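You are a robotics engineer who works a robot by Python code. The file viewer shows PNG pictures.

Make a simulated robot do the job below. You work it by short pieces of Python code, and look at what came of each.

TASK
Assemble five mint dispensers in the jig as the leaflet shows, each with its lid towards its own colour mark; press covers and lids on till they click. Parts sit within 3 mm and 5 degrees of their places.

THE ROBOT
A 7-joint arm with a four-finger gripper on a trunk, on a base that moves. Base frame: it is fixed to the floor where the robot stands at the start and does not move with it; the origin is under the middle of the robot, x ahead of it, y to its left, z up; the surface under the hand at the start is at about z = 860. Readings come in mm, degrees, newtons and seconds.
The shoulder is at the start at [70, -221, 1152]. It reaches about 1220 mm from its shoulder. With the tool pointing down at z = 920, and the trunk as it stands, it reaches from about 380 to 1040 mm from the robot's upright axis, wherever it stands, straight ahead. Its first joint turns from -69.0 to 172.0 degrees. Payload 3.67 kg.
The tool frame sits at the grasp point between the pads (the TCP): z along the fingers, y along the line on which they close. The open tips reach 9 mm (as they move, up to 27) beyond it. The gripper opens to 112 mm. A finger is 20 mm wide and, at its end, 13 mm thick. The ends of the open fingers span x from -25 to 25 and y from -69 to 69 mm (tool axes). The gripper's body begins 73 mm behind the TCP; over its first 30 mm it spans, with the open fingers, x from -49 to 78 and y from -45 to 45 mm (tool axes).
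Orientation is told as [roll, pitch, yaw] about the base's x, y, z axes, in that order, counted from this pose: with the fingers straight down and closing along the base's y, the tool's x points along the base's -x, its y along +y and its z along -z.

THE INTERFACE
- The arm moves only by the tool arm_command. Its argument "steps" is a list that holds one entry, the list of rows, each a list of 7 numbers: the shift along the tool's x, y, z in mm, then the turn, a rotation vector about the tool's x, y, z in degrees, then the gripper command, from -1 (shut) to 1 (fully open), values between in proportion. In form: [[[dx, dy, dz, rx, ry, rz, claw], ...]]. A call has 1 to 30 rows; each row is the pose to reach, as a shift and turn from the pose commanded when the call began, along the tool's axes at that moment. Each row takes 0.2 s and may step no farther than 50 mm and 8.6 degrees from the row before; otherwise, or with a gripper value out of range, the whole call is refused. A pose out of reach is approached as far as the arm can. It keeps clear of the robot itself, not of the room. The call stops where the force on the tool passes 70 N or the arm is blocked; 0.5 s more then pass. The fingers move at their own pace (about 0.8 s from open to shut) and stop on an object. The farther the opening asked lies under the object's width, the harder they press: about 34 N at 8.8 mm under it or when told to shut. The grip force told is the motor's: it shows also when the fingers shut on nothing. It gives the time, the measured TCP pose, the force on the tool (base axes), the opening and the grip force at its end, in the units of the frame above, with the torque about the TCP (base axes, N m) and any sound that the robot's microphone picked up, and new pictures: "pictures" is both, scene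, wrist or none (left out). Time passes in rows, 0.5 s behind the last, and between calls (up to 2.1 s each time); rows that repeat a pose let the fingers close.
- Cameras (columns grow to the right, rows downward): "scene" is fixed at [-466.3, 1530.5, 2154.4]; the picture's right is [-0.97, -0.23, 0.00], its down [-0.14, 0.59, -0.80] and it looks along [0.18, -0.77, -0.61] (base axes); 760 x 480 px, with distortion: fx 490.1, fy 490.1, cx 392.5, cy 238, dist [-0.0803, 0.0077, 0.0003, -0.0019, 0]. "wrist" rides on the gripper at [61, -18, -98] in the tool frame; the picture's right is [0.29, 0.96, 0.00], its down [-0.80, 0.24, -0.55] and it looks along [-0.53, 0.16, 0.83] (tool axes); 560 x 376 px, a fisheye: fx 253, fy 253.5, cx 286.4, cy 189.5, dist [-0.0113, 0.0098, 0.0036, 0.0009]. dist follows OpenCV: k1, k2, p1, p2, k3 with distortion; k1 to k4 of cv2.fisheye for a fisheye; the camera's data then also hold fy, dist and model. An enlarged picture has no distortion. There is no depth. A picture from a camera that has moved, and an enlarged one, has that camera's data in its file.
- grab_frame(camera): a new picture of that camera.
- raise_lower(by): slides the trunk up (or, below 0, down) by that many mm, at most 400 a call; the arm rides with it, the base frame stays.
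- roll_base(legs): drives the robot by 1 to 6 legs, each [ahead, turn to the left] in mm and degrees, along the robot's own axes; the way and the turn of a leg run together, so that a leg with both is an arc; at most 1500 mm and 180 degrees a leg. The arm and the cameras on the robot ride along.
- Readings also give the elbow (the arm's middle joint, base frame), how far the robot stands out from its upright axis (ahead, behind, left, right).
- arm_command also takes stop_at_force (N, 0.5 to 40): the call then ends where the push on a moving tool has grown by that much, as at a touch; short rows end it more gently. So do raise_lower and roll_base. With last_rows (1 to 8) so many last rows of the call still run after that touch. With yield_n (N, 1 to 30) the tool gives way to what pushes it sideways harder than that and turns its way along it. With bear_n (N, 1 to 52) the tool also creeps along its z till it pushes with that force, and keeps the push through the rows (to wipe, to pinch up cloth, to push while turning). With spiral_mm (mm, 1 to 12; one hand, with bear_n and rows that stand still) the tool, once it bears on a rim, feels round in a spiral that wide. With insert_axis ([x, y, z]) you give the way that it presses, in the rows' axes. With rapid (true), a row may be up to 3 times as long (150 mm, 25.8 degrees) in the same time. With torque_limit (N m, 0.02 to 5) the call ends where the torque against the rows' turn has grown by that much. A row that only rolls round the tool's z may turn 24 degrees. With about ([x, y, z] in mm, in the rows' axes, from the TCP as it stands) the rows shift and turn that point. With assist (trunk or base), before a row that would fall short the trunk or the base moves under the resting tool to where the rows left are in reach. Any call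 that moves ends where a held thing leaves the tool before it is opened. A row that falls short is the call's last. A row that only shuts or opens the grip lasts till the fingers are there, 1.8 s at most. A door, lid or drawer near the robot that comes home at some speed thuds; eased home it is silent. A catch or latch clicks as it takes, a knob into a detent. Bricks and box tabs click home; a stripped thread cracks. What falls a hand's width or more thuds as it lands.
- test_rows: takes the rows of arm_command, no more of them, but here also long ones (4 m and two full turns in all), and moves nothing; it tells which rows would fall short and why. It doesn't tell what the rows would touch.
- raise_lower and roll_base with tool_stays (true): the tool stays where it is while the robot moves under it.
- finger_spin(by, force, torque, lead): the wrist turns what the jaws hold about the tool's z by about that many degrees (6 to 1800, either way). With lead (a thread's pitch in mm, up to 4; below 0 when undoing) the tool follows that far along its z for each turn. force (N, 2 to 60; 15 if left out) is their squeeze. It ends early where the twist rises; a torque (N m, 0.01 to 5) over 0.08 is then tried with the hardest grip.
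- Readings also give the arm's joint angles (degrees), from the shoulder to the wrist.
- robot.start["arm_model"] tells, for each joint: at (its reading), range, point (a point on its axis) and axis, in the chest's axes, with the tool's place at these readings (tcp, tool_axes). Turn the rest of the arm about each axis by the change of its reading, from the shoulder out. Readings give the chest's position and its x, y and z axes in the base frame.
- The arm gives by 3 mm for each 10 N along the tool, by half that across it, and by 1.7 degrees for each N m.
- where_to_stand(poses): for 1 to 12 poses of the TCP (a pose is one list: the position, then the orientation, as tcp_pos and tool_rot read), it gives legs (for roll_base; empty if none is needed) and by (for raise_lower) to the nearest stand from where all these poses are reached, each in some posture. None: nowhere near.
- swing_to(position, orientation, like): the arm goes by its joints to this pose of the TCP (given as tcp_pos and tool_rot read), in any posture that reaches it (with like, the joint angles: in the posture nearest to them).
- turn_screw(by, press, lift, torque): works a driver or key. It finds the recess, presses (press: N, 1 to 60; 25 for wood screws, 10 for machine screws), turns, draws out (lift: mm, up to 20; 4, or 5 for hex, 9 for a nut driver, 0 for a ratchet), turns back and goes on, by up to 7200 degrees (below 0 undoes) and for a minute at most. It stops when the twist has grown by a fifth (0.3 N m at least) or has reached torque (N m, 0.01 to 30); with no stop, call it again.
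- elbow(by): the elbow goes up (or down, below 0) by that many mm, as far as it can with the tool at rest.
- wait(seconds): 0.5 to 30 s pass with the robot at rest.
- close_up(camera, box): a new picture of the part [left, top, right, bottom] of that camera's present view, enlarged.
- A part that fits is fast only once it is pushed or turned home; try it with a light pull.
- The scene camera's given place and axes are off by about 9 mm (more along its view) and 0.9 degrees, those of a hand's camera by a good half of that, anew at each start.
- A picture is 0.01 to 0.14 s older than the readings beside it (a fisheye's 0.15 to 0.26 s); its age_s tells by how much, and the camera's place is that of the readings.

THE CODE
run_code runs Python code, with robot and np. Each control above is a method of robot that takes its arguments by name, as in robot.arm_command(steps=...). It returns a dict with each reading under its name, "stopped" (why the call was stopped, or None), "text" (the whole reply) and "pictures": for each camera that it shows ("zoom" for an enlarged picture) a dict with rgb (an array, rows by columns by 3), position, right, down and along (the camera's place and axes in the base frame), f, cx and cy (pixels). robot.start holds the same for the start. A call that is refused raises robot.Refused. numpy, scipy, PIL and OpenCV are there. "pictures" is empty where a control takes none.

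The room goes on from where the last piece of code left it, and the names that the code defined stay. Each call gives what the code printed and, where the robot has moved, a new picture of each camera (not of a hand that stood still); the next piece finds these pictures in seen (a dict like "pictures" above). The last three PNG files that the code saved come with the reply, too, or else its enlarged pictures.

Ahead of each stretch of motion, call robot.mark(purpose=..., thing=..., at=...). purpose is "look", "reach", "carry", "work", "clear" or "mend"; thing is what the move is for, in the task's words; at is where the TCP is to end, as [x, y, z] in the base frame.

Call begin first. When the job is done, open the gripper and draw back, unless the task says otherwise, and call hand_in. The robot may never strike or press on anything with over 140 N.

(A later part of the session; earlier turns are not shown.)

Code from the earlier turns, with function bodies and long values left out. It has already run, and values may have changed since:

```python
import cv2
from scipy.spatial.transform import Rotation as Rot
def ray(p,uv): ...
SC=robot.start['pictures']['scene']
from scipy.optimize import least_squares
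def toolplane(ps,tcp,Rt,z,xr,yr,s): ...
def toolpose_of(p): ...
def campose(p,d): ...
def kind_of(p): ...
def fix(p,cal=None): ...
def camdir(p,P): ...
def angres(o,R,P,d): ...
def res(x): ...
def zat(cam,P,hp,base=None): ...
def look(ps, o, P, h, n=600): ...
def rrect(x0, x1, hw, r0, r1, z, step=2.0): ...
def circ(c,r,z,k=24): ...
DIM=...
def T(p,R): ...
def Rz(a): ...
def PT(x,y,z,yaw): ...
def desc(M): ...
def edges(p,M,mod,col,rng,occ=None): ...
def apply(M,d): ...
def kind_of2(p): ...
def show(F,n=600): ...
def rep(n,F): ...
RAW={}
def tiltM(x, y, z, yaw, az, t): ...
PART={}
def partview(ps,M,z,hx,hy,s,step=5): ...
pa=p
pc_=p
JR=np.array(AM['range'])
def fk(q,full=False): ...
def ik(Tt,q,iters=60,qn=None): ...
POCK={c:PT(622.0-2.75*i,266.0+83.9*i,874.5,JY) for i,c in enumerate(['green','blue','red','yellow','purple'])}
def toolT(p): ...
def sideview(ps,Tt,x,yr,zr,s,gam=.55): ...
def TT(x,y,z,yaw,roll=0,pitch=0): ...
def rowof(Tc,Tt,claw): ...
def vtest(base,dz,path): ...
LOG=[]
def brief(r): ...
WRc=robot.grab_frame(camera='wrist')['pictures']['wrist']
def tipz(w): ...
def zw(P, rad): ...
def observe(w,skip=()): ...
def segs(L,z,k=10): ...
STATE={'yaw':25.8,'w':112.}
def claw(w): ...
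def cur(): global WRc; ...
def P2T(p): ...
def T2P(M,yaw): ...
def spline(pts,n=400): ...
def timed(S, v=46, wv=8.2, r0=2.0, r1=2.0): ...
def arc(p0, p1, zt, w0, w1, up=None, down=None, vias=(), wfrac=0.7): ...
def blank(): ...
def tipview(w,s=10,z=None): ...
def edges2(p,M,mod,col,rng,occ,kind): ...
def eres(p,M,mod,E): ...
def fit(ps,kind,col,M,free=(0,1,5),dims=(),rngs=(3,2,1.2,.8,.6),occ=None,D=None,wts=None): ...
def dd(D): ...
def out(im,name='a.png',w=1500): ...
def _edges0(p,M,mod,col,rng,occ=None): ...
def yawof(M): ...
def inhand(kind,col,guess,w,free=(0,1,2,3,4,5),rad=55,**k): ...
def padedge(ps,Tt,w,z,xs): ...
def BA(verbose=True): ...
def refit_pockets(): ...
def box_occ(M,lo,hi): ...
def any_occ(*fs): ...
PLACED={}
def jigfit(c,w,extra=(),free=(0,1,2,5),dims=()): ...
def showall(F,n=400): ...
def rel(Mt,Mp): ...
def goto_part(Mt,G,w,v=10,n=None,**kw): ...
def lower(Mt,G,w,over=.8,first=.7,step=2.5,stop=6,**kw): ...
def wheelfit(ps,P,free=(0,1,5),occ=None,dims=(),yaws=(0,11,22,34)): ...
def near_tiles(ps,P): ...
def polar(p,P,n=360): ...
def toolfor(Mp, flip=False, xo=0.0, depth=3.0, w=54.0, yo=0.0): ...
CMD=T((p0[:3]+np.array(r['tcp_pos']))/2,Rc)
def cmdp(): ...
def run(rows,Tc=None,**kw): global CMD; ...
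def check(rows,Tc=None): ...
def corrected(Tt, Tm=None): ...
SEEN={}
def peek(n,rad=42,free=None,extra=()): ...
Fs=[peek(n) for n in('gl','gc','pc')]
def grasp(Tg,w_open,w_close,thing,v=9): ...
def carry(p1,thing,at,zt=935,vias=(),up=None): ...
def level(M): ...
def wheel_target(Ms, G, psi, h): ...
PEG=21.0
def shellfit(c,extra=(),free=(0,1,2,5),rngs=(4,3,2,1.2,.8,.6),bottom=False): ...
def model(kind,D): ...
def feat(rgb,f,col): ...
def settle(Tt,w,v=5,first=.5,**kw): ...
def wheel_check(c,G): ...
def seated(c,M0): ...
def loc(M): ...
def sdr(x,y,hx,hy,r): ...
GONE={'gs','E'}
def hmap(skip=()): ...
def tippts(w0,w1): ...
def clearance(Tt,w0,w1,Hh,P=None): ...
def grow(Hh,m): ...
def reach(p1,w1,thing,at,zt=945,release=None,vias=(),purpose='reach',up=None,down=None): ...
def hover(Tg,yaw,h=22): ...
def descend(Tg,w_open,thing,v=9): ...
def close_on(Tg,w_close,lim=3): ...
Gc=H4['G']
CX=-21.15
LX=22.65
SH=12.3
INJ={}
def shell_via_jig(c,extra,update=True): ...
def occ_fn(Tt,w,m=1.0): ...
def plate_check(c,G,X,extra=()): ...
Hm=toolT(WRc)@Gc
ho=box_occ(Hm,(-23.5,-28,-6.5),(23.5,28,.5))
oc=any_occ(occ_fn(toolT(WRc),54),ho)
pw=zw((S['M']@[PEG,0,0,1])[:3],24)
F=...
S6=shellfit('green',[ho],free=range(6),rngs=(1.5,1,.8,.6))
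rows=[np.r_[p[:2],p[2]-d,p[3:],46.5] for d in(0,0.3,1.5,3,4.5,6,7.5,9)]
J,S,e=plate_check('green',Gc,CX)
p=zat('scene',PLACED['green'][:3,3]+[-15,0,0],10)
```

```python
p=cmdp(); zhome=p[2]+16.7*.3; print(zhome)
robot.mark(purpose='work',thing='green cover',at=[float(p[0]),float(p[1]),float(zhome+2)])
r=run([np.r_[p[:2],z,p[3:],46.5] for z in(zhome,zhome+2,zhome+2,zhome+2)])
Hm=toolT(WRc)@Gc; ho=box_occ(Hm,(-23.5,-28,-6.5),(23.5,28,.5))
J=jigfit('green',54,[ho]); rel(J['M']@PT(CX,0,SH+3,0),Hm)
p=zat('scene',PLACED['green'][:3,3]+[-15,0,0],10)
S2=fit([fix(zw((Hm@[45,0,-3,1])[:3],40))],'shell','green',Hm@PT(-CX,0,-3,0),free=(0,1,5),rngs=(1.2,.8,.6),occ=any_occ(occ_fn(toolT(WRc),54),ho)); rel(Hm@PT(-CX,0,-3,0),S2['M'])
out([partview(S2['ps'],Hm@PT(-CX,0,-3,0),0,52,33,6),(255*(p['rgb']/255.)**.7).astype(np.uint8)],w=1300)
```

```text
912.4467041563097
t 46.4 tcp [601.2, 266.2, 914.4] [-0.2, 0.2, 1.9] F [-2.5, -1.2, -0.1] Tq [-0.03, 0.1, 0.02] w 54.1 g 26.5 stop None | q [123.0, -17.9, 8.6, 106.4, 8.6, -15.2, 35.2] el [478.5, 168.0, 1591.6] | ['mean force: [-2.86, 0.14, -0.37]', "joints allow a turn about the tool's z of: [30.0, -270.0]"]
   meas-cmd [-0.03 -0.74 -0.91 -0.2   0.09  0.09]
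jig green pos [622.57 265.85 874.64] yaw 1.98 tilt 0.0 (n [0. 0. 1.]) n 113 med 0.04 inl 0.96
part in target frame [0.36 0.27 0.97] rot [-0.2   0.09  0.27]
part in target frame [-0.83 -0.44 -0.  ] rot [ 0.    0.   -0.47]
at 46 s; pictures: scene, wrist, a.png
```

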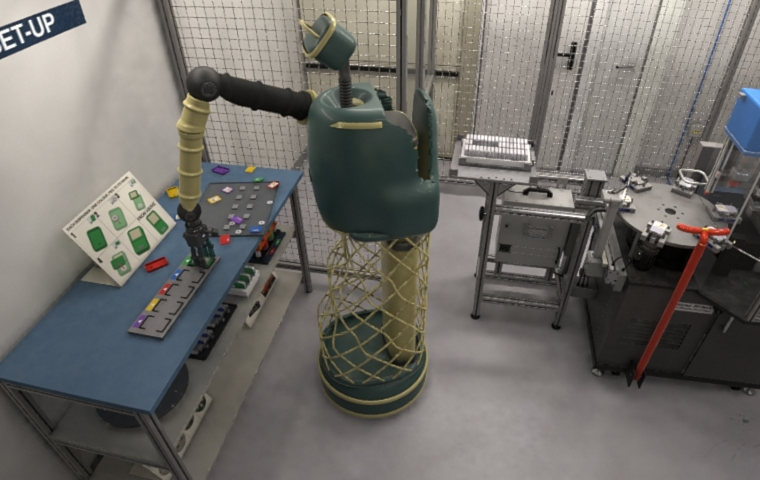

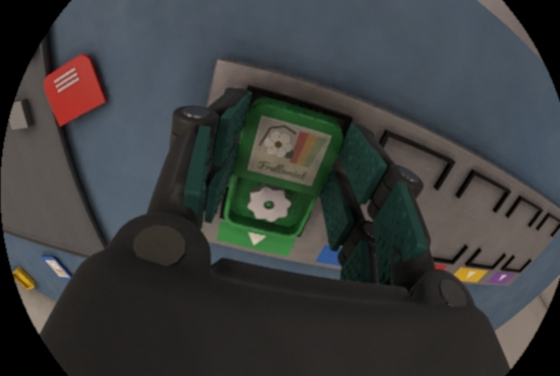

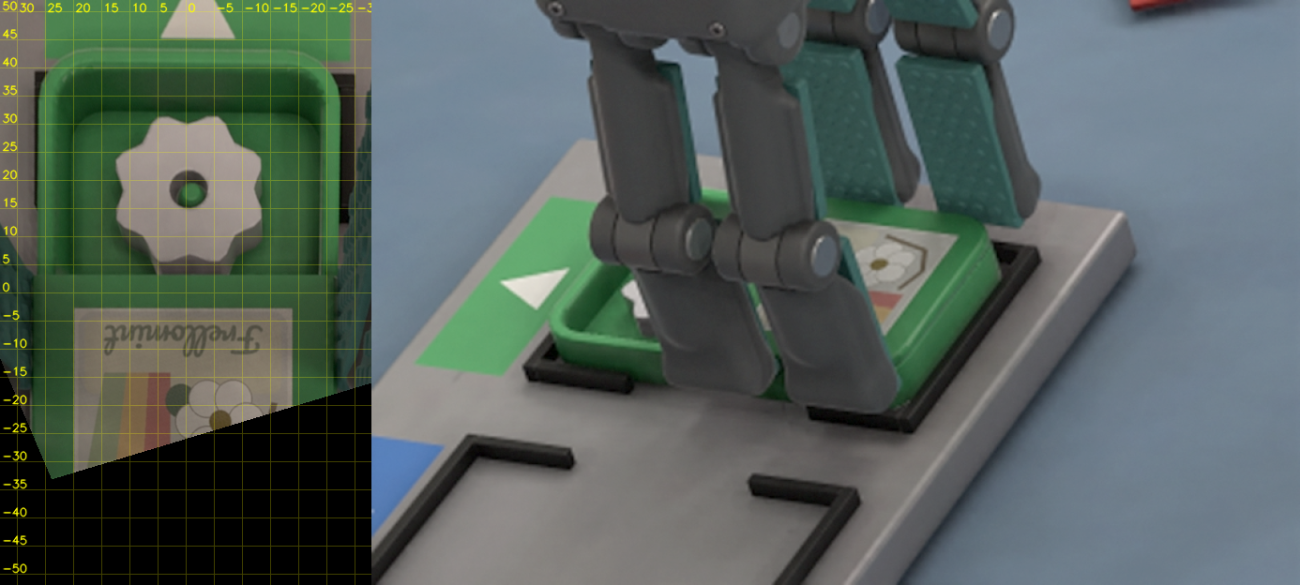

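```python
PART['gl']=Fs[0]['M']
print(desc(PART['gl']))
for q in [(-20.9,26.8,0),(-20.9,-26.8,0),(18,24,0),(18,-24,0)]: print(q,(PART['gl']@np.r_[q,1])[:3].round(1))
def rotx(a): return T([0,0,0],Rot.from_euler('x',a,degrees=True).as_matrix())
def roty(a): return T([0,0,0],Rot.from_euler('y',a,degrees=True).as_matrix())
Hh=grow(hmap(['gl']),1.0)
for dr in(0,-2,-4,-6):
  for dp in(0,-3):
    for depth in(2.5,3,3.5):
        M=PART['gl']@rotx(dr)@roty(dp); Tg=toolfor(M,depth=depth,w=54)
        c,P=clearance(Tg,58,54,Hh); Gi=np.linalg.inv(Tg)@PART['gl']
        dep=[round(tipz(54)-(Gi@[x,y,0,1])[2],1) for y in(27,-27) for x in(-20,11)]
        print(dr,dp,depth,'clear %.1f'%c,P.round(0),'depths',dep)
out(np.zeros((8,8,3),np.uint8))
```

```text
pos [ 682.64 -383.53  871.31] yaw -5.63 tilt 13.6 (n [ 0.047 -0.231  0.972])
(-20.9, 26.8, 0) [ 664.9 -355.5  878.8]
(-20.9, -26.8, 0) [ 658.9 -407.4  866.8]
(18, 24, 0) [ 703.2 -362.1  875.4]
(18, -24, 0) [ 697.8 -408.5  864.6]
0 0 2.5 clear -1.1 [-25. -38.  25.] depths [np.float64(2.5), np.float64(2.5), np.float64(2.5), np.float64(2.5)]
0 0 3 clear -1.6 [-25. -38.  25.] depths [np.float64(3.0), np.float64(3.0), np.float64(3.0), np.float64(3.0)]
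0 0 3.5 clear -2.1 [-25. -38.  25.] depths [np.float64(3.5), np.float64(3.5), np.float64(3.5), np.float64(3.5)]
0 -3 2.5 clear 0.1 [-25. -38.  25.] depths [np.float64(3.5), np.float64(1.9), np.float64(3.5), np.float64(1.9)]
0 -3 3 clear -0.3 [-25. -38.  25.] depths [np.float64(4.0), np.float64(2.4), np.float64(4.0), np.float64(2.4)]
0 -3 3.5 clear -0.8 [-25. -38.  25.] depths [np.float64(4.5), np.float64(2.9), np.float64(4.5), np.float64(2.9)]
-2 0 2.5 clear 0.1 [-25. -37.  25.] depths [np.float64(3.4), np.float64(3.4), np.float64(1.6), np.float64(1.6)]
-2 0 3 clear -0.4 [-25. -37.  25.] depths [np.float64(3.9), np.float64(3.9), np.float64(2.1), np.float64(2.1)]
-2 0 3.5 clear -0.9 [-25. -37.  25.] depths [np.float64(4.4), np.float64(4.4), np.float64(2.6), np.float64(2.6)]
-2 -3 2.5 clear 1.4 [-25. -37.  25.] depths [np.float64(4.5), np.float64(2.9), np.float64(2.6), np.float64(1.0)]
-2 -3 3 clear 0.9 [-25. -37.  25.] depths [np.float64(5.0), np.float64(3.4), np.float64(3.1), np.float64(1.5)]
-2 -3 3.5 clear 0.4 [-25. -37.  25.] depths [np.float64(5.5), np.float64(3.9), np.float64(3.6), np.float64(2.0)]
-4 0 2.5 clear 1.4 [-25. -37.  25.] depths [np.float64(4.4), np.float64(4.4), np.float64(0.6), np.float64(0.6)]
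-4 0 3 clear 0.9 [-25. -37.  25.] depths [np.float64(4.9), np.float64(4.9), np.float64(1.1), np.float64(1.1)]
-4 0 3.5 clear 0.4 [-25. -37.  25.] depths [np.float64(5.4), np.float64(5.4), np.float64(1.6), np.float64(1.6)]
-4 -3 2.5 clear 2.7 [-25. -37.  25.] depths [np.float64(5.4), np.float64(3.8), np.float64(1.7), np.float64(0.0)]
-4 -3 3 clear 2.2 [-25. -37.  25.] depths [np.float64(5.9), np.float64(4.3), np.float64(2.2), np.float64(0.5)]
-4 -3 3.5 clear 1.7 [-25. -37.  25.] depths [np.float64(6.4), np.float64(4.8), np.float64(2.7), np.float64(1.0)]
-6 0 2.5 clear 1.9 [-25.  33.  26.] depths [np.float64(5.3), np.float64(5.3), np.float64(-0.3), np.float64(-0.3)]
-6 0 3 clear 1.4 [-25.  33.  26.] depths [np.float64(5.8), np.float64(5.8), np.float64(0.2), np.float64(0.2)]
-6 0 3.5 clear 0.9 [-25.  33.  26.] depths [np.float64(6.3), np.float64(6.3), np.float64(0.7), np.float64(0.7)]
-6 -3 2.5 clear 2.8 [-8. 27. 26.] depths [np.float64(6.4), np.float64(4.7), np.float64(0.7), np.float64(-0.9)]
-6 -3 3 clear 2.2 [-9. 27. 26.] depths [np.float64(6.9), np.float64(5.2), np.float64(1.2), np.float64(-0.4)]
-6 -3 3.5 clear 1.8 [-9. 27. 26.] depths [np.float64(7.4), np.float64(5.7), np.float64(1.7), np.float64(0.1)]
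at 46 s; pictures: a.png
```

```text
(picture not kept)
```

```python
_run=run
def runs(rows,**kw): return run(list(rows)+[rows[-1]],**kw)
def reach(p1,w1,thing,at,zt=945,pre=(),vias=(),purpose='reach',up=None,down=None):
    pre=list(pre); p0=pre[-1][:6] if pre else cmdp(); w0=pre[-1][6] if pre else STATE['w']
    rows=list(timed(arc(p0,p1,zt,w0,w1,vias=vias,up=up,down=down),r0=1.5 if pre else 2,r1=2.5)); print('rows',len(rows)); assert len(rows)<=29
    if pre:
        robot.mark(purpose='clear',thing=STATE['thing'],at=[float(v) for v in p0[:3]]); run(pre)
    check(rows); robot.mark(purpose=purpose,thing=thing,at=[float(v) for v in at]); STATE['thing']=thing
    return runs(rows)
def carry(p1,thing,at,zt=935,vias=(),up=None):
    w=STATE['w']; rows=list(timed(arc(cmdp(),p1,zt,w,w,vias=vias,up=up),r0=2.5,r1=2.5)); print('rows',len(rows)); assert len(rows)<=29; check(rows)
    robot.mark(purpose='carry',thing=thing,at=[float(v) for v in at]); return runs(rows)
def descend(Tg,w_open,thing,v=9):
    p1=corrected(Tg); p0=cmdp(); n=-Tg[:3,2]; m=p1.copy(); m[:3]+=n*.55*((p0[:3]-p1[:3])@n)
    rows=list(timed(spline([np.r_[p0,STATE['w']],np.r_[m,w_open],np.r_[p1,w_open]]),v=v,r0=1,r1=1.5))
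    print('move',(p1-p0).round(2),len(rows)); robot.mark(purpose='reach',thing=thing,at=[float(x) for x in p1[:3]])
    return runs(rows)
def settle(Tt,w,v=5,first=.5,**kw):
    p1=corrected(Tt); p0=cmdp(); n=np.array([0,0,1.]); m=p1.copy(); m[:3]+=n*first*((p0[:3]-p1[:3])@n)
    rows=timed(spline([np.r_[p0,w],np.r_[m,w],np.r_[p1,w]]),v=v,r0=1,r1=1.5); print('move',(p1-p0).round(2),len(rows)); return runs(rows,**kw)
def letgo(z,w,dxy=(0,0),lift=10):
    p=cmdp(); p[2]=z; p[:2]+=dxy; q=p.copy(); q[2]+=lift
    return [np.r_[p,STATE['w']],np.r_[p,w],np.r_[q,w+2]]
def gl_grip(M): return toolfor(M@rotx(-1.5)@roty(-1.5),depth=3,w=54,xo=-5)
Tg=gl_grip(PART['gl']); print(clearance(Tg,58,54,Hh)); ph,p1=hover(Tg,-6,20); print(ph)
STATE['thing']='green cover'
r=reach(ph,64,'green lid',p1[:3],pre=letgo(zhome+.4,62,dxy=(-.4,0)))
F=peek('gl',36); out(show(F,500)+[zat('scene',PLACED['green'][:3,3],12)['rgb']])
```

```text
(np.float64(0.18008277452111088), array([-25.3       , -37.        ,  25.49200309]))
[ 678.68939051 -391.67367675  913.33453776   11.49559555    2.61748828   -5.92816985]
rows 17
t 48.0 tcp [600.6, 266.6, 923.0] [-0.1, 0.1, 1.9] F [0.4, 0.0, -0.3] Tq [0.03, 0.03, 0.01] w 63.5 g 0.1 stop None | q [124.0, -17.8, 8.9, 107.1, 8.6, -15.4, 35.2] el [475.1, 164.3, 1599.7] | ["joints allow a turn about the tool's z of: [30.0, -270.0]"]
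   meas-cmd [-0.67 -0.03 -0.04 -0.09 -0.13  0.11]
t 52.2 tcp [677.3, -391.0, 913.8] [11.3, 2.8, -5.7] F [0.5, 0.1, -0.7] Tq [0.0, 0.0, 0.01] w 63.5 g 0.1 stop None | q [146.7, 53.6, -32.4, 111.0, -22.0, -19.0, -4.5] el [514.9, -477.5, 1579.8] | ["joints allow a turn about the tool's z of: [250.0, -200.0]"]
   meas-cmd [-0.39  1.73  0.64 -0.22  0.01  0.28]
gl pos [ 684.31 -382.49  871.68] yaw -5.21 tilt 14.8 (n [ 0.083 -0.242  0.967]) n 164 med 0.03 inl 1.00
at 52 s; pictures: scene, wrist, a.png
```

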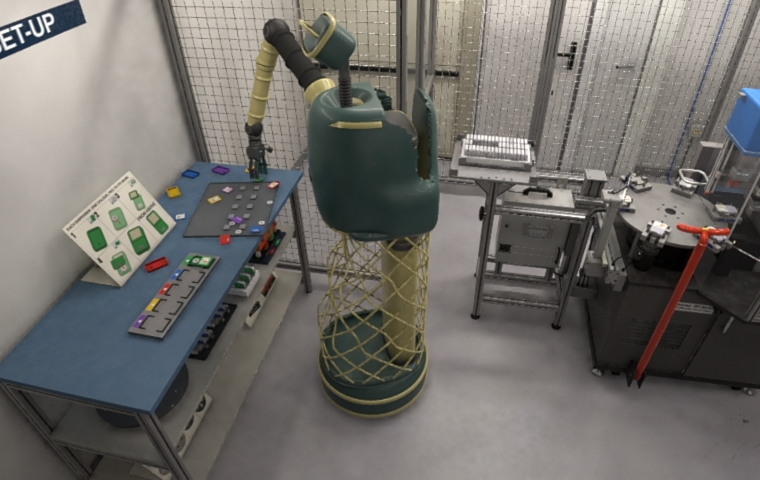

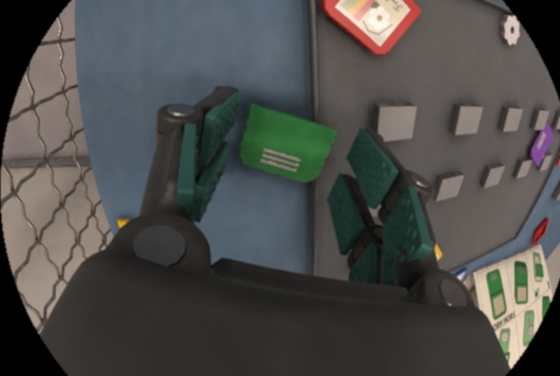

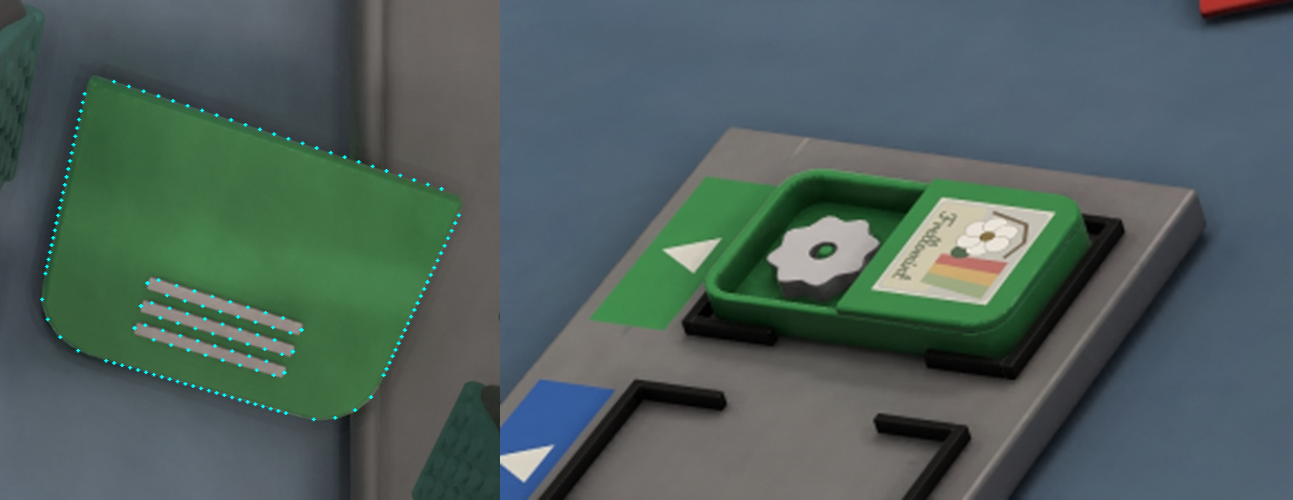

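```python
def bearing(p,uvs):
    f=fix(p); d=np.array([ray(f,u) for u in uvs]); d=d[:,:2]/np.linalg.norm(d[:,:2],axis=1)[:,None]; print(np.degrees(np.arctan2(d[:,1],d[:,0])).round(2)); return f['position'][:2],d.mean(0)
o1,d1=bearing(pc_,[(400,7),(432,126),(460,230)]); o2,d2=bearing(pa,np.array([(357,335),(217,408),(52,497)])/1.5)
t=np.linalg.solve(np.c_[d1,-d2],o2-o1); print('mesh meets frame at',(o1+t[0]*d1).round())
o1,d1=bearing(SC,[(404,20),(404,100)])
def chest(L): return T(L['chest position'],np.array(L['chest axes']).T)
def simulate(q,rows,C,W=np.ones(7),sub=3):
    Ci=np.linalg.inv(C); q=np.array(q,float); o_=[]; prev=rows[0]
    for p in rows:
        for s in np.arange(1,sub+1)/sub:
            Tt=Ci@P2T(prev*(1-s)+p*s)
            for it in range(3):
                M,pts,axs=fk(q,True); e=np.r_[Tt[:3,3]-M[:3,3],200*cv2.Rodrigues(Tt[:3,:3]@M[:3,:3].T)[0].ravel()]
                Jw=np.vstack([np.cross(axs,M[:3,3]-pts).T,200*axs.T])*W; q=np.clip(q+np.degrees(W*(Jw.T@np.linalg.solve(Jw@Jw.T+10*np.eye(6),e))),JR[:,0],JR[:,1])
        prev=p; o_.append(np.r_[q,(C@np.r_[fk(q,True)[1][3],1])[:3]])
    return np.array(o_)
def Lp(L,yaw): return np.r_[L['tcp_pos'],L['tool_rot'][:2],yaw]
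for i in range(1,len(LOG)):
    a,b=LOG[i-1],LOG[i]
    if np.linalg.norm(np.subtract(a['tcp_pos'],b['tcp_pos']))>150 and i>1:
        rows=timed(arc(Lp(a,a['tool_rot'][2]),Lp(b,b['tool_rot'][2]),945,0,0)); s=simulate(a['joint angles'],rows,chest(a))
        print(b['tcp_pos'],b['tool_rot'][2],'pred',s[-1].round(),'act',np.round(b['joint angles']),np.round(b['elbow']))
out(np.zeros((8,8,3),np.uint8))
```

```text
[-53.42 -53.41 -53.4 ]
[-49.43 -49.44 -49.4 ]
mesh meets frame at [1024. -494.]
[-77.92 -77.98]
[778.3, 174.8, 919.9] 74.7 pred [ 117.    8.   12.   94.  -32.  -28.  -21.  615.  -17. 1552.] act [117.   7.  12.  94. -31. -28. -22.] [ 614.  -12. 1553.]
[623.4, 265.0, 919.9] 2.7 pred [ 123.  -16.    8.  104.    6.  -18.   35.  489.  156. 1590.] act [123. -16.   8. 104.   5. -18.  36.] [ 491.  153. 1589.]
[753.9, -383.5, 906.4] -71.3 pred [ 128.   36.  -29.  104.   13.  -17.   40.  607. -305. 1579.] act [128.  36. -28. 105.  12. -16.  41.] [ 605. -309. 1582.]
[657.0, 267.1, 926.0] 2.0 pred [ 122.  -14.    7.  101.    4.  -20.   36.  504.  143. 1587.] act [122. -15.   7. 101.   6. -20.  34.] [ 501.  149. 1588.]
[877.0, -355.0, 909.9] 107.0 pred [ 126.   56.    1.   87.  -54.  -38.  -85.  575. -450. 1494.] act [127.  56.   0.  88. -53. -38. -85.] [ 576. -445. 1498.]
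[601.4, 265.6, 923.3] 1.9 pred [ 124.  -18.    9.  107.    9.  -16.   35.  474.  166. 1598.] act [124. -18.   9. 107.   8. -15.  35.] [ 474.  169. 1601.]
[677.3, -391.0, 913.8] -5.7 pred [ 146.   53.  -32.  111.  -21.  -19.   -5.  514. -475. 1580.] act [147.  54. -32. 111. -22. -19.  -4.] [ 515. -478. 1580.]
at 52 s; pictures: a.png
```

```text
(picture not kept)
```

```python
def elbow_sim(rows,q=None):
    L=LOG[-1]; return simulate(L['joint angles'] if q is None else q,[np.r_[cmdp(),0]]+list(rows),chest(L))
def check(rows,Tc=None,lim=-485):
    t=robot.test_rows(steps=[[rowof(CMD,P2T(p),claw(p[6])) for p in rows]])['text']
    if 'every row' not in t: raise RuntimeError(t)
    s=elbow_sim(rows); print('elbow min y %.0f, end q'%s[:,8].min(),s[-1,:7].round())
    if s[:,8].min()<lim: raise RuntimeError('elbow near fence')
def mfit(views,kind,col,M,dims=(),D=None,rngs=(2,1.2,.8,.6),wts=None,t0=None):
    # one orientation for all views, a shift of its own for each
    D=dict(D or DIM[kind]); n=len(views); ts=np.zeros((n,3)) if t0 is None else np.array(t0,float); wts=wts or [1]*n
    for rng in rngs:
        mod=model(kind,D); Es=[edges2(p,T(M[:3,3]+t,M[:3,:3]),mod,col,rng,oc,kind) for (p,oc),t in zip(views,ts)]
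        def un(x):
            D2=dict(D); D2.update({k:D[k]+v for k,v in zip(dims,x[6+3*n:])}); return apply(M,x[:6]),ts+x[6:6+3*n].reshape(n,3),D2
        def r(x):
            M2,t2,D2=un(x); m2=model(kind,D2)
            return np.concatenate([eres(p,T(M2[:3,3]+t,M2[:3,:3]),m2,E)*w for (p,oc),t,E,w in zip(views,t2,Es,wts)]+[t2.ravel()*.1,x*.01])
        so=least_squares(r,np.zeros(6+3*n+len(dims)),loss='cauchy',f_scale=max(.12,rng/6)); M,ts,D=un(so.x)
    print(desc(M),ts.round(1).tolist(),dd(D) if dims else ''); return M,ts,D
views=[(fix(p),oc) for p,oc in SEEN['gl']]+[(fix(RAW['gl'][1]),None)]
M,ts,D=mfit(views,'lid','green',F['M'],t0=[[-1.6,-1,-.4],[0,0,0],[-1.6,1,.6]],wts=[1,1,.5])
M2,ts2,D2=mfit(views,'lid','green',M,dims=('L','r','t','sx','sp','sw','sl','sh'),D=dict(DIM['lid'],W=53.4),t0=ts,wts=[1,1,.5])
out([partview([views[1][0]],T(M2[:3,3]+ts2[1],M2[:3,:3]),0,25,30,11)])
```

```text
pos [ 682.89 -382.6   871.69] yaw -5.69 tilt 13.7 (n [ 0.054 -0.231  0.972]) [[-0.3, -1.0, -0.6], [1.3, 0.2, 0.0], [-0.4, 0.5, 0.5]] 
pos [ 682.77 -382.83  872.13] yaw -5.62 tilt 14.3 (n [ 0.06  -0.24   0.969]) [[-0.4, -1.2, -1.2], [1.1, 0.1, 0.3], [-0.2, 0.6, 0.3]] {'L': 41.34, 'W': 53.4, 'r': 9.87, 't': 4.42, 'sx': 9.15, 'sp': 4.01, 'sw': 0.97, 'sl': 11.91, 'sh': 0.72}
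at 52 s; pictures: a.png
```

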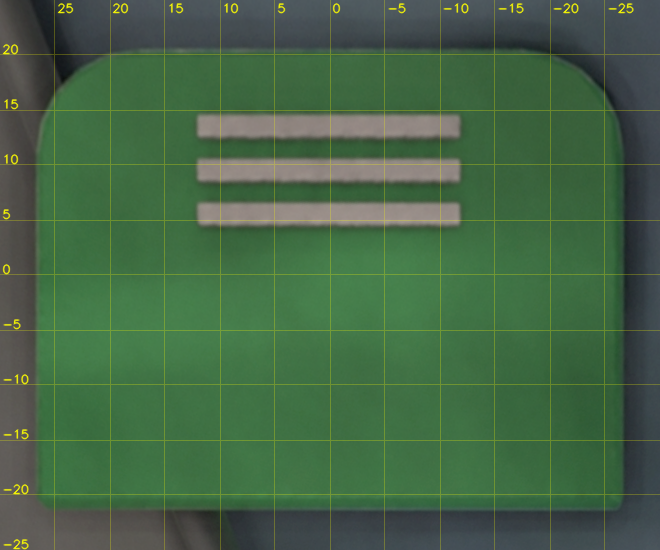

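```python
DIM['lid']=dict(L=41.6,W=53.5,r=10,t=3,sx=9.15,sp=4,sw=1,sl=11.95,sh=.8)
M,ts,D=mfit(views,'lid','green',M,t0=ts,wts=[1,1,.5]); PART['gl']=T(M[:3,3]+ts[1],M[:3,:3])
Tg=gl_grip(PART['gl']); print(clearance(Tg,61,54,hmap(['gl'])))
r=descend(Tg,61,'green lid')
F4=peek('gl',36,free=(0,1,2)); PART['gl']=F4['M']; Tg=gl_grip(PART['gl'])
r=close_on(Tg,46.5)
Gl=np.linalg.inv(Tg)@PART['gl']; print('planned',Gl[:3,3].round(2),Gl[:3,2].round(4))
H=inhand('lid','green',Gl,53.4,rad=36)
out(show(H,450)+[zat('scene',PART['gl'][:3,3],12)['rgb']])
```

```text
pos [ 683.13 -383.15  871.63] yaw -5.64 tilt 13.9 (n [ 0.058 -0.234  0.971]) [[-0.7, -0.6, -0.7], [0.8, 0.6, 0.6], [-57.6, 95.2, 63.8]] 
(np.float64(0.803409495554888), array([-25.3       , -37.        ,  25.49200309]))
move [  1.45   3.2  -19.26   0.11   0.66  -0.01] 4
t 53.5 tcp [680.1, -388.4, 893.2] [11.3, 2.9, -5.8] F [-1.7, -0.8, 2.7] Tq [-0.06, 0.01, -0.08] w 61.5 g 0.1 stop None | q [143.4, 54.8, -30.1, 109.6, -22.2, -18.2, -4.4] el [521.9, -480.0, 1562.5] | ["joints allow a turn about the tool's z of: [250.0, -200.0]"]
   meas-cmd [ 0.31 -0.49  0.66 -0.29 -0.49  0.1 ]
gl pos [ 684.32 -383.58  872.06] yaw -5.64 tilt 13.9 (n [ 0.058 -0.234  0.971]) n 164 med 0.09 inl 0.95
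trim [-0.29  1.23 -0.19  0.   -0.   -0.  ]
t 54.4 tcp [680.0, -389.2, 893.9] [11.9, 3.2, -5.8] F [-0.3, -1.1, 2.2] Tq [-0.01, 0.02, -0.04] w 53.8 g 25.1 stop None | q [143.9, 55.2, -30.2, 109.5, -22.2, -18.6, -4.6] el [520.3, -478.2, 1560.7] | ['mean force: [-0.31, -0.83, 1.64]', "joints allow a turn about the tool's z of: [250.0, -200.0]"]
   meas-cmd [-0.38 -2.5   0.97  0.22 -0.37  0.08]
planned [-5.   -0.   22.69] [-0.0262 -0.0262 -0.9993]
in hand: pos [-4.89  0.03 23.03] x-axis [-0.9991  0.0106  0.0418] normal [-0.0418 -0.0013 -0.9991] n 124 med 0.03 inl 0.97
at 54 s; pictures: scene, wrist, a.png
```

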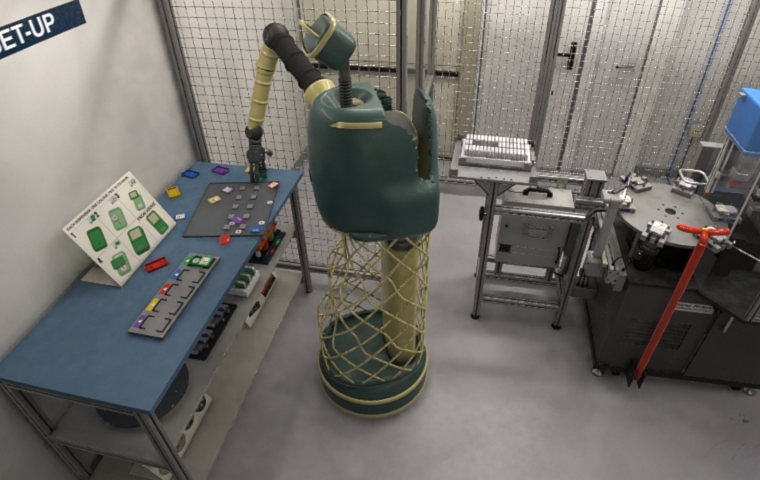

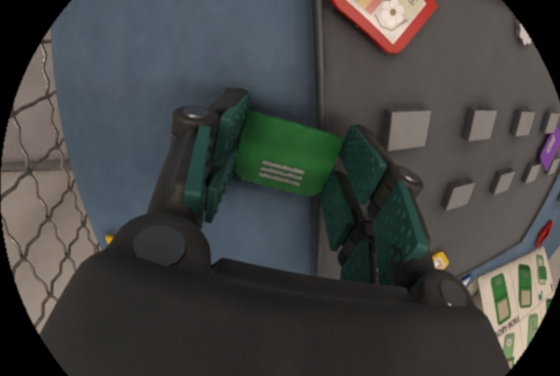

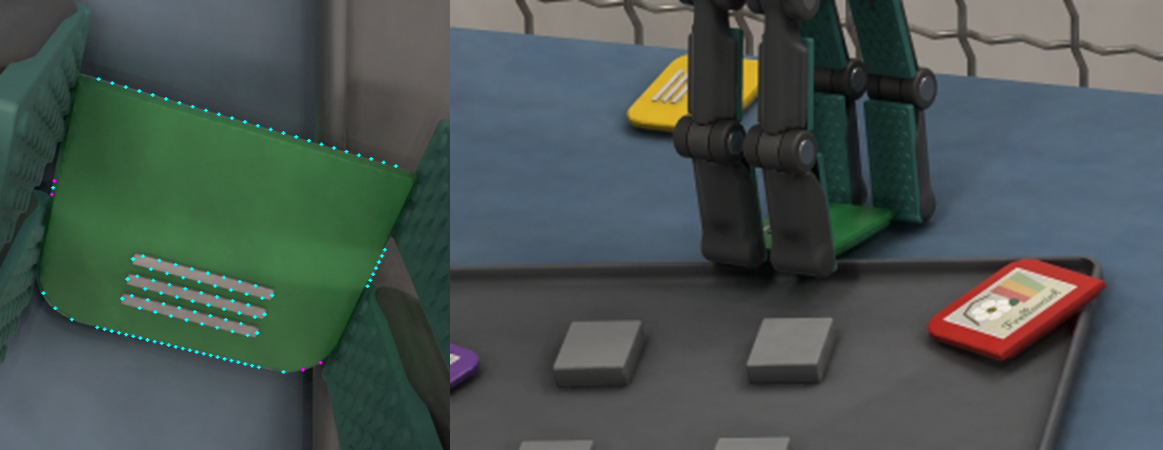

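```python
GONE.add('gl'); Gl=H['G']
PLACED['green']=PT(623.6,266.5,887.6,2.2); INJ['green']=PT(0.2,0,SH,0)
p1=T2P(PLACED['green']@PT(LX,0,3+10,0)@np.linalg.inv(Gl),2); print(p1)
r=carry(p1,'green lid',p1[:3]-[0,0,10],zt=940)
H=inhand('lid','green',Gl,53.4,rad=36)
ho=box_occ(H['M'],(-22,-28,-6.5),(22,28,1.5)); POCK['green']=PT(623.2,266.3,875.3,2.1)
J=jigfit('green',54,[ho]); POCK['green']=J['M']
def coverfit(c,extra):
    M=POCK[c]@INJ[c]@PT(CX,0,3,0); p=fix(zw(M[:3,3],36))
    F=fit([p],'coverlab',c,M,free=(0,1,2,5),occ=any_occ(occ_fn(toolT(WRc),LOG[-1]['grip_width']),*extra),rngs=(2,1.2,.8,.6)); rep('cover',F); print(' cover in pocket:',end=' '); rel(POCK[c]@PT(CX,0,SH+3,0),F['M']); return F
_model4=model; DIM['coverlab']=DIM['cover']
def model(kind,D):
    if kind=='coverlab': return _model4('cover',D)[2:]
    return _model4(kind,D)
C=coverfit('green',[ho]); rel(C['M']@PT(LX-CX,0,0,0),H['M']); rel(J['M']@PT(LX,0,SH+3,0),H['M'])
out(showall(H,400)+showall(C,400)+[zat('scene',H['M'][:3,3],12)['rgb']])
```

```text
[640.38888662 267.20842631 923.40478723  -0.07438973  -2.3972181    1.59455116]
rows 18
elbow min y -479, end q [123. -17.   7. 104.   7. -16.  36.]
t 58.5 tcp [642.5, 266.2, 923.4] [-0.1, -2.2, 1.7] F [0.3, -0.1, -0.5] Tq [0.01, -0.01, 0.02] w 53.8 g 24.9 stop None | q [122.9, -17.6, 6.3, 103.6, 8.8, -16.2, 33.8] el [483.7, 166.0, 1590.2] | ["joints allow a turn about the tool's z of: [30.0, -270.0]"]
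   meas-cmd [ 0.37 -1.52 -0.01  0.08 -0.05  0.07]
in hand: pos [-5.1   0.09 23.25] x-axis [-0.9985  0.0039  0.0546] normal [-0.0546  0.0068 -0.9985] n 123 med 0.05 inl 0.98
jig green pos [620.75 265.61 875.77] yaw 2.10 tilt 0.0 (n [0. 0. 1.]) n 177 med 0.06 inl 1.00
cover pos [599.96 265.28 891.13] yaw 2.23 tilt 0.0 (n [0. 0. 1.]) n 96 med 0.02 inl 1.00
 cover in pocket: part in target frame [0.36 0.43 0.06] rot [0.   0.   0.13]
part in target frame [ 3.06 -1.15  9.25] rot [-0.38  0.68 -0.34]
part in target frame [ 3.43 -0.61  9.31] rot [-0.38  0.68 -0.21]
at 59 s; pictures: scene, wrist, a.png
```

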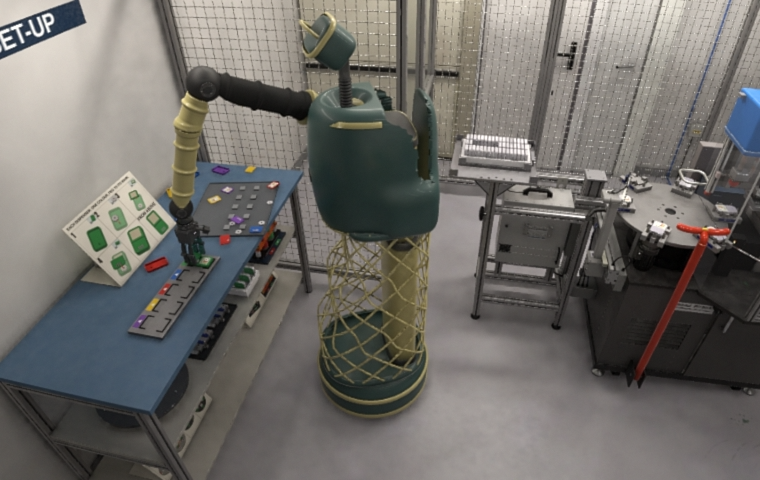

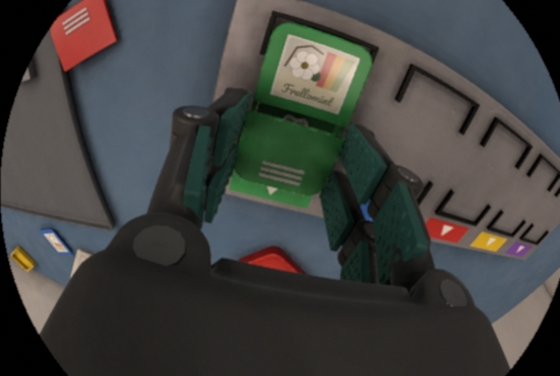

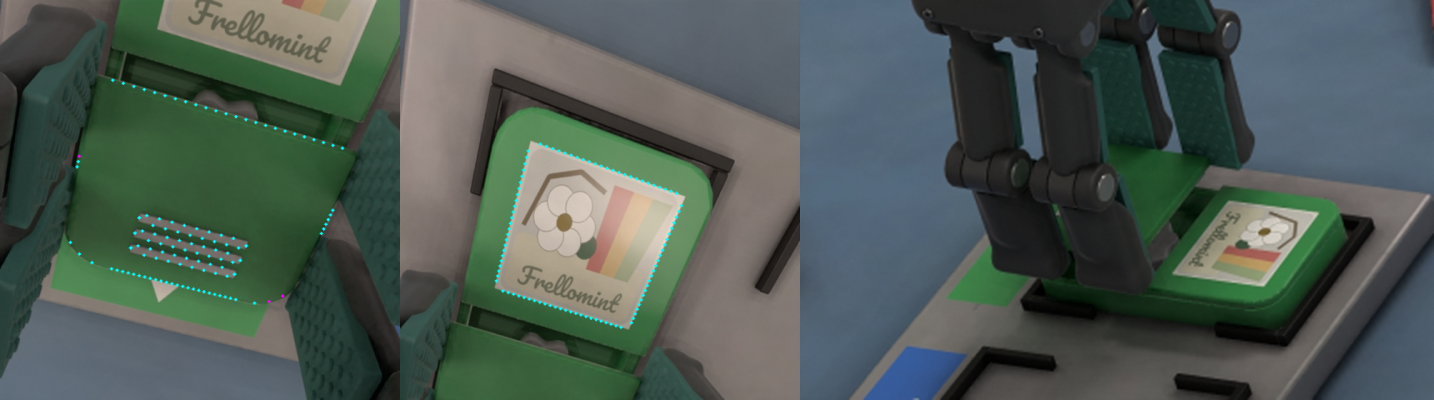

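```python
Gl=H['G']@roty(-.4)
r=settle(C['M']@PT(LX-CX,0,4.5,0)@np.linalg.inv(Gl),46.5)
def lid_check(c,G):
    Hm=toolT(WRc)@G; ho=box_occ(Hm,(-22,-28,-6.5),(22,28,1.5)); J=jigfit(c,54,[ho]); POCK[c]=J['M']; C=coverfit(c,[ho]); print(' lid:',end=' '); e=rel(C['M']@PT(LX-CX,0,0,0),Hm); return C,e
C,e=lid_check('green',Gl)
out([partview([fix(zw(C['M'][:3,3]+[22,0,0],55))],C['M']@PT(-CX,0,0,0),0,52,33,5),zat('scene',C['M'][:3,3]+[22,0,0],12)['rgb']],w=1100)
```

```text
move [-3.21  0.83 -4.78  0.46 -0.33  0.39] 3
t 59.5 tcp [638.6, 268.3, 917.9] [0.5, -2.6, 2.2] F [-0.3, 0.1, -0.3] Tq [0.01, 0.0, -0.03] w 53.8 g 25.1 stop None | q [122.6, -17.6, 6.7, 104.1, 8.8, -14.7, 33.6] el [482.9, 164.9, 1588.0] | ["joints allow a turn about the tool's z of: [40.0, -270.0]"]
   meas-cmd [ 1.09 -0.83 -1.3   0.15 -0.03  0.11]
jig green pos [623.09 265.17 873.76] yaw 1.96 tilt 0.0 (n [0. 0. 1.]) n 197 med 0.04 inl 1.00
cover pos [602.37 264.89 889.31] yaw 2.16 tilt 0.0 (n [0. 0. 1.]) n 96 med 0.02 inl 1.00
 cover in pocket: part in target frame [0.43 0.43 0.26] rot [0.  0.  0.2]
 lid: part in target frame [-1.62  1.26  5.03] rot [ 0.15 -0.03  0.19]
at 59 s; pictures: scene, wrist, a.png
```

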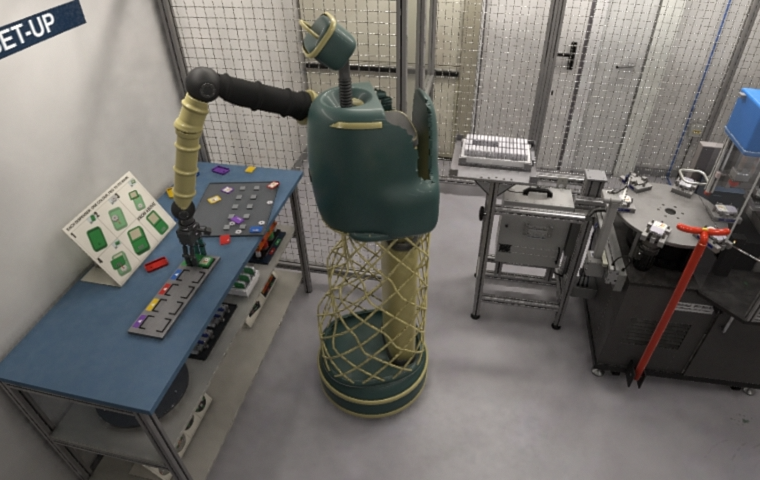

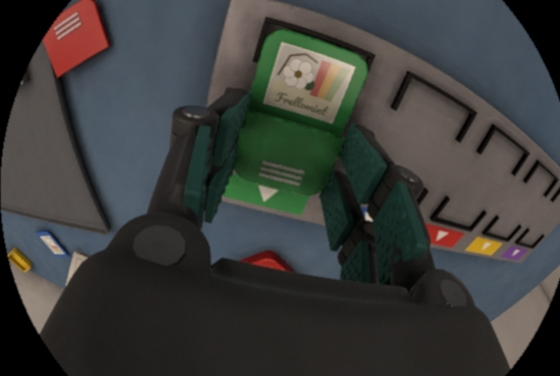

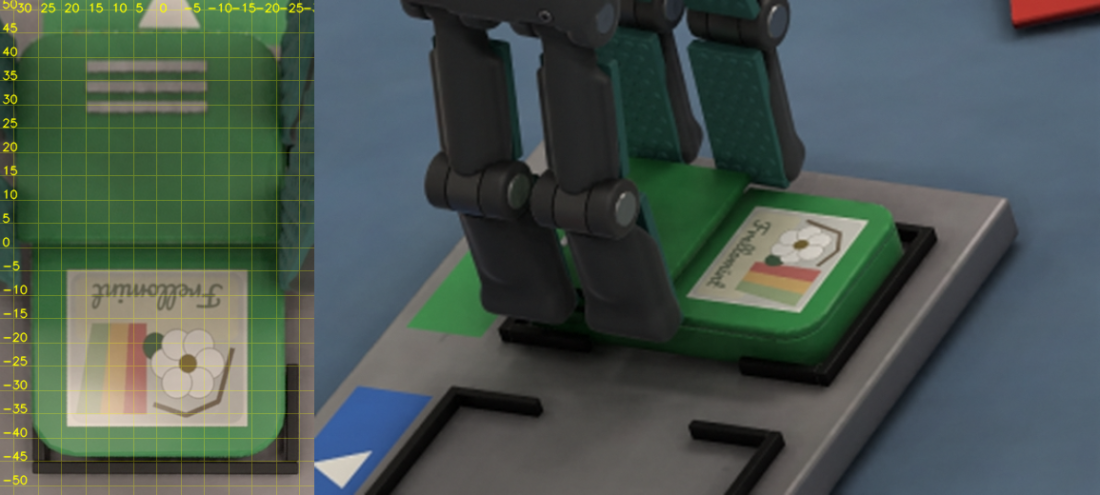

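```python
p=corrected(C['M']@PT(LX-CX+.1,0,4.0,0)@np.linalg.inv(Gl)); print((p-cmdp()).round(2))
r=run([np.r_[p,46.5]]*2)
C,e=lid_check('green',Gl); out(np.zeros((8,8,3),np.uint8))
```

```text
[ 1.78 -1.11 -1.03 -0.    0.   -0.07]
t 59.9 tcp [639.3, 267.6, 917.1] [0.6, -2.6, 2.1] F [-0.2, -0.3, 1.4] Tq [0.04, 0.03, 0.02] w 53.8 g 25.4 stop None | q [122.4, -17.4, 6.6, 103.9, 8.7, -14.8, 33.4] el [484.6, 165.1, 1586.0] | ["joints allow a turn about the tool's z of: [40.0, -270.0]"]
   meas-cmd [-0.35  0.35 -0.35  0.29 -0.01  0.22]
jig green pos [623.13 265.96 874.64] yaw 2.02 tilt 0.0 (n [0. 0. 1.]) n 172 med 0.07 inl 0.97
cover pos [602.43 265.63 890.01] yaw 2.22 tilt 0.0 (n [0. 0. 1.]) n 96 med 0.02 inl 1.00
 cover in pocket: part in target frame [0.45 0.4  0.07] rot [0.   0.   0.21]
 lid: part in target frame [-1.38  0.6   4.26] rot [ 0.29 -0.01  0.17]
at 60 s; pictures: scene, wrist, a.png
```

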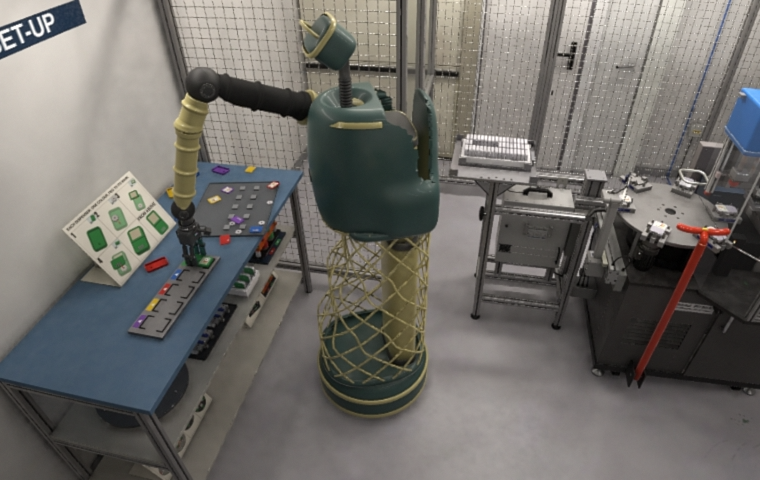

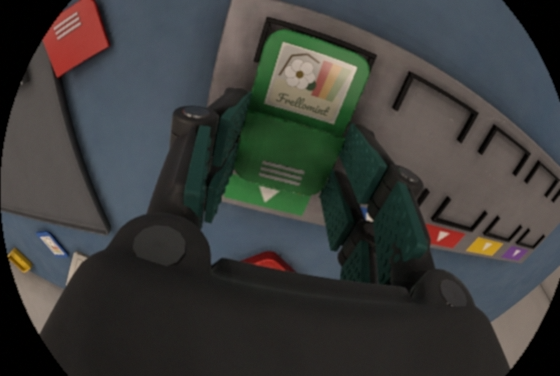

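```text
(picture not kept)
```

```python
def pause(s=.5):
    r=robot.wait(seconds=s); brief(r); Tm,pm=cur(); print('   meas-cmd',(pm-cmdp()).round(2)); return r
r=pause(); C,e=lid_check('green',Gl); out(np.zeros((8,8,3),np.uint8))
```

```text
t 60.4 tcp [639.4, 267.6, 917.1] [0.6, -2.6, 2.1] F [0.1, -0.7, 0.4] Tq [0.0, 0.01, 0.03] w 53.8 g 24.9 stop None | q [122.4, -17.4, 6.6, 104.0, 8.7, -14.7, 33.5] el [484.6, 165.1, 1586.0] | ['mean force: [-0.37, -0.06, 1.02]']
   meas-cmd [-0.36  0.34 -0.39  0.29 -0.06  0.21]
jig green pos [621.97 266.62 875.53] yaw 2.04 tilt 0.0 (n [0. 0. 1.]) n 183 med 0.06 inl 1.00
cover pos [601.21 266.28 890.94] yaw 2.22 tilt 0.0 (n [0. 0. 1.]) n 96 med 0.02 inl 1.00
 cover in pocket: part in target frame [0.39 0.4  0.11] rot [0.   0.   0.18]
 lid: part in target frame [-0.18 -0.11  3.29] rot [ 0.29 -0.06  0.17]
at 60 s; pictures: scene, wrist, a.png
```

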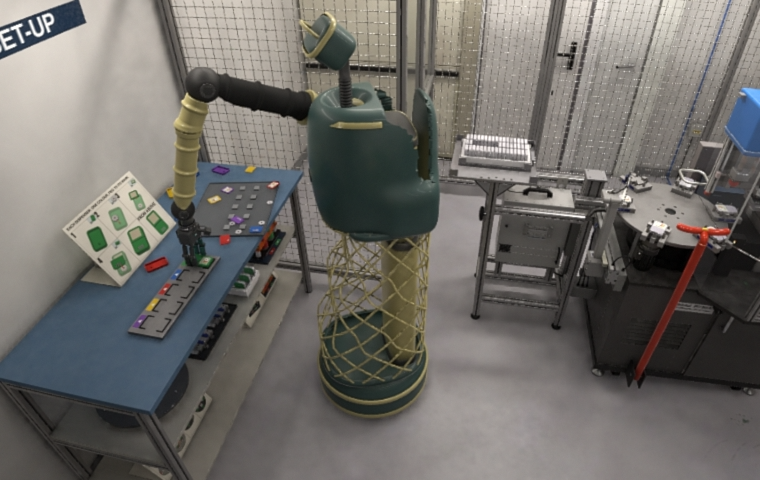

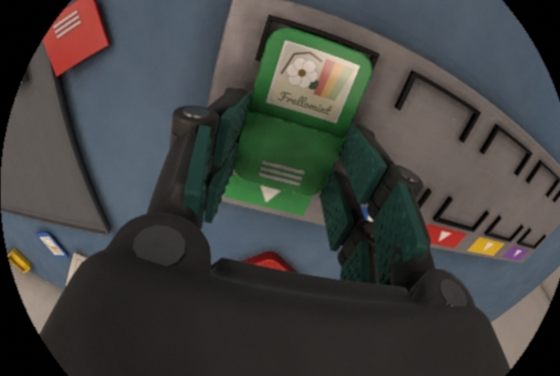

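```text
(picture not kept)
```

```python
def runs(rows,**kw):
    r=run(list(rows),**kw); r2=pause(); r2['stopped']=r['stopped']; return r2
def press(thing,h,dxy=(0,0),F=18):
    p=cmdp(); p[:2]+=dxy; w=STATE['w']
    robot.mark(purpose='work',thing=thing,at=[float(v) for v in p[:3]-[0,0,h]])
    tot=h+F*.3+.5; ds=np.r_[.3,np.linspace(.3,tot,int(np.ceil(tot/2))+1)[1:]]
    return run([np.r_[p[:2],p[2]-d,p[3:],w] for d in ds],stop_at_force=F+6)
r=press('green lid',3.3,dxy=(.2,.1))
C,e=lid_check('green',Gl); H=inhand('lid','green',Gl,53.4,rad=36)
out([partview([fix(zw(C['M'][:3,3]+[22,0,0],55))],C['M']@PT(-CX,0,0,0),0,52,33,5),zat('scene',C['M'][:3,3]+[22,0,0],12)['rgb']],w=1100)
```

```text
t 62.0 tcp [638.8, 266.8, 915.9] [0.4, -2.3, 2.1] F [0.0, -0.2, 17.4] Tq [-0.11, 0.32, 0.03] w 53.8 g 25.1 stop None | q [121.9, -17.3, 6.5, 103.4, 8.7, -15.2, 33.4] el [488.0, 165.0, 1582.6] | ["joints allow a turn about the tool's z of: [40.0, -270.0]"]
   meas-cmd [-1.16  0.93  6.01  0.04  0.31  0.25]
jig green pos [621.35 267.31 874.36] yaw 2.10 tilt 0.0 (n [0. 0. 1.]) n 179 med 0.02 inl 1.00
cover pos [600.41 266.93 889.65] yaw 2.32 tilt 0.0 (n [0. 0. 1.]) n 96 med 0.02 inl 1.00
 cover in pocket: part in target frame [ 0.21  0.38 -0.  ] rot [0.   0.   0.22]
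 lid: part in target frame [-0.13 -0.24  1.73] rot [0.04 0.31 0.09]
in hand: pos [-3.58 -0.06 20.57] x-axis [-0.9976 -0.0192  0.066 ] normal [-0.0668  0.0432 -0.9968] n 119 med 0.07 inl 0.88
at 62 s; pictures: scene, wrist, a.png
```

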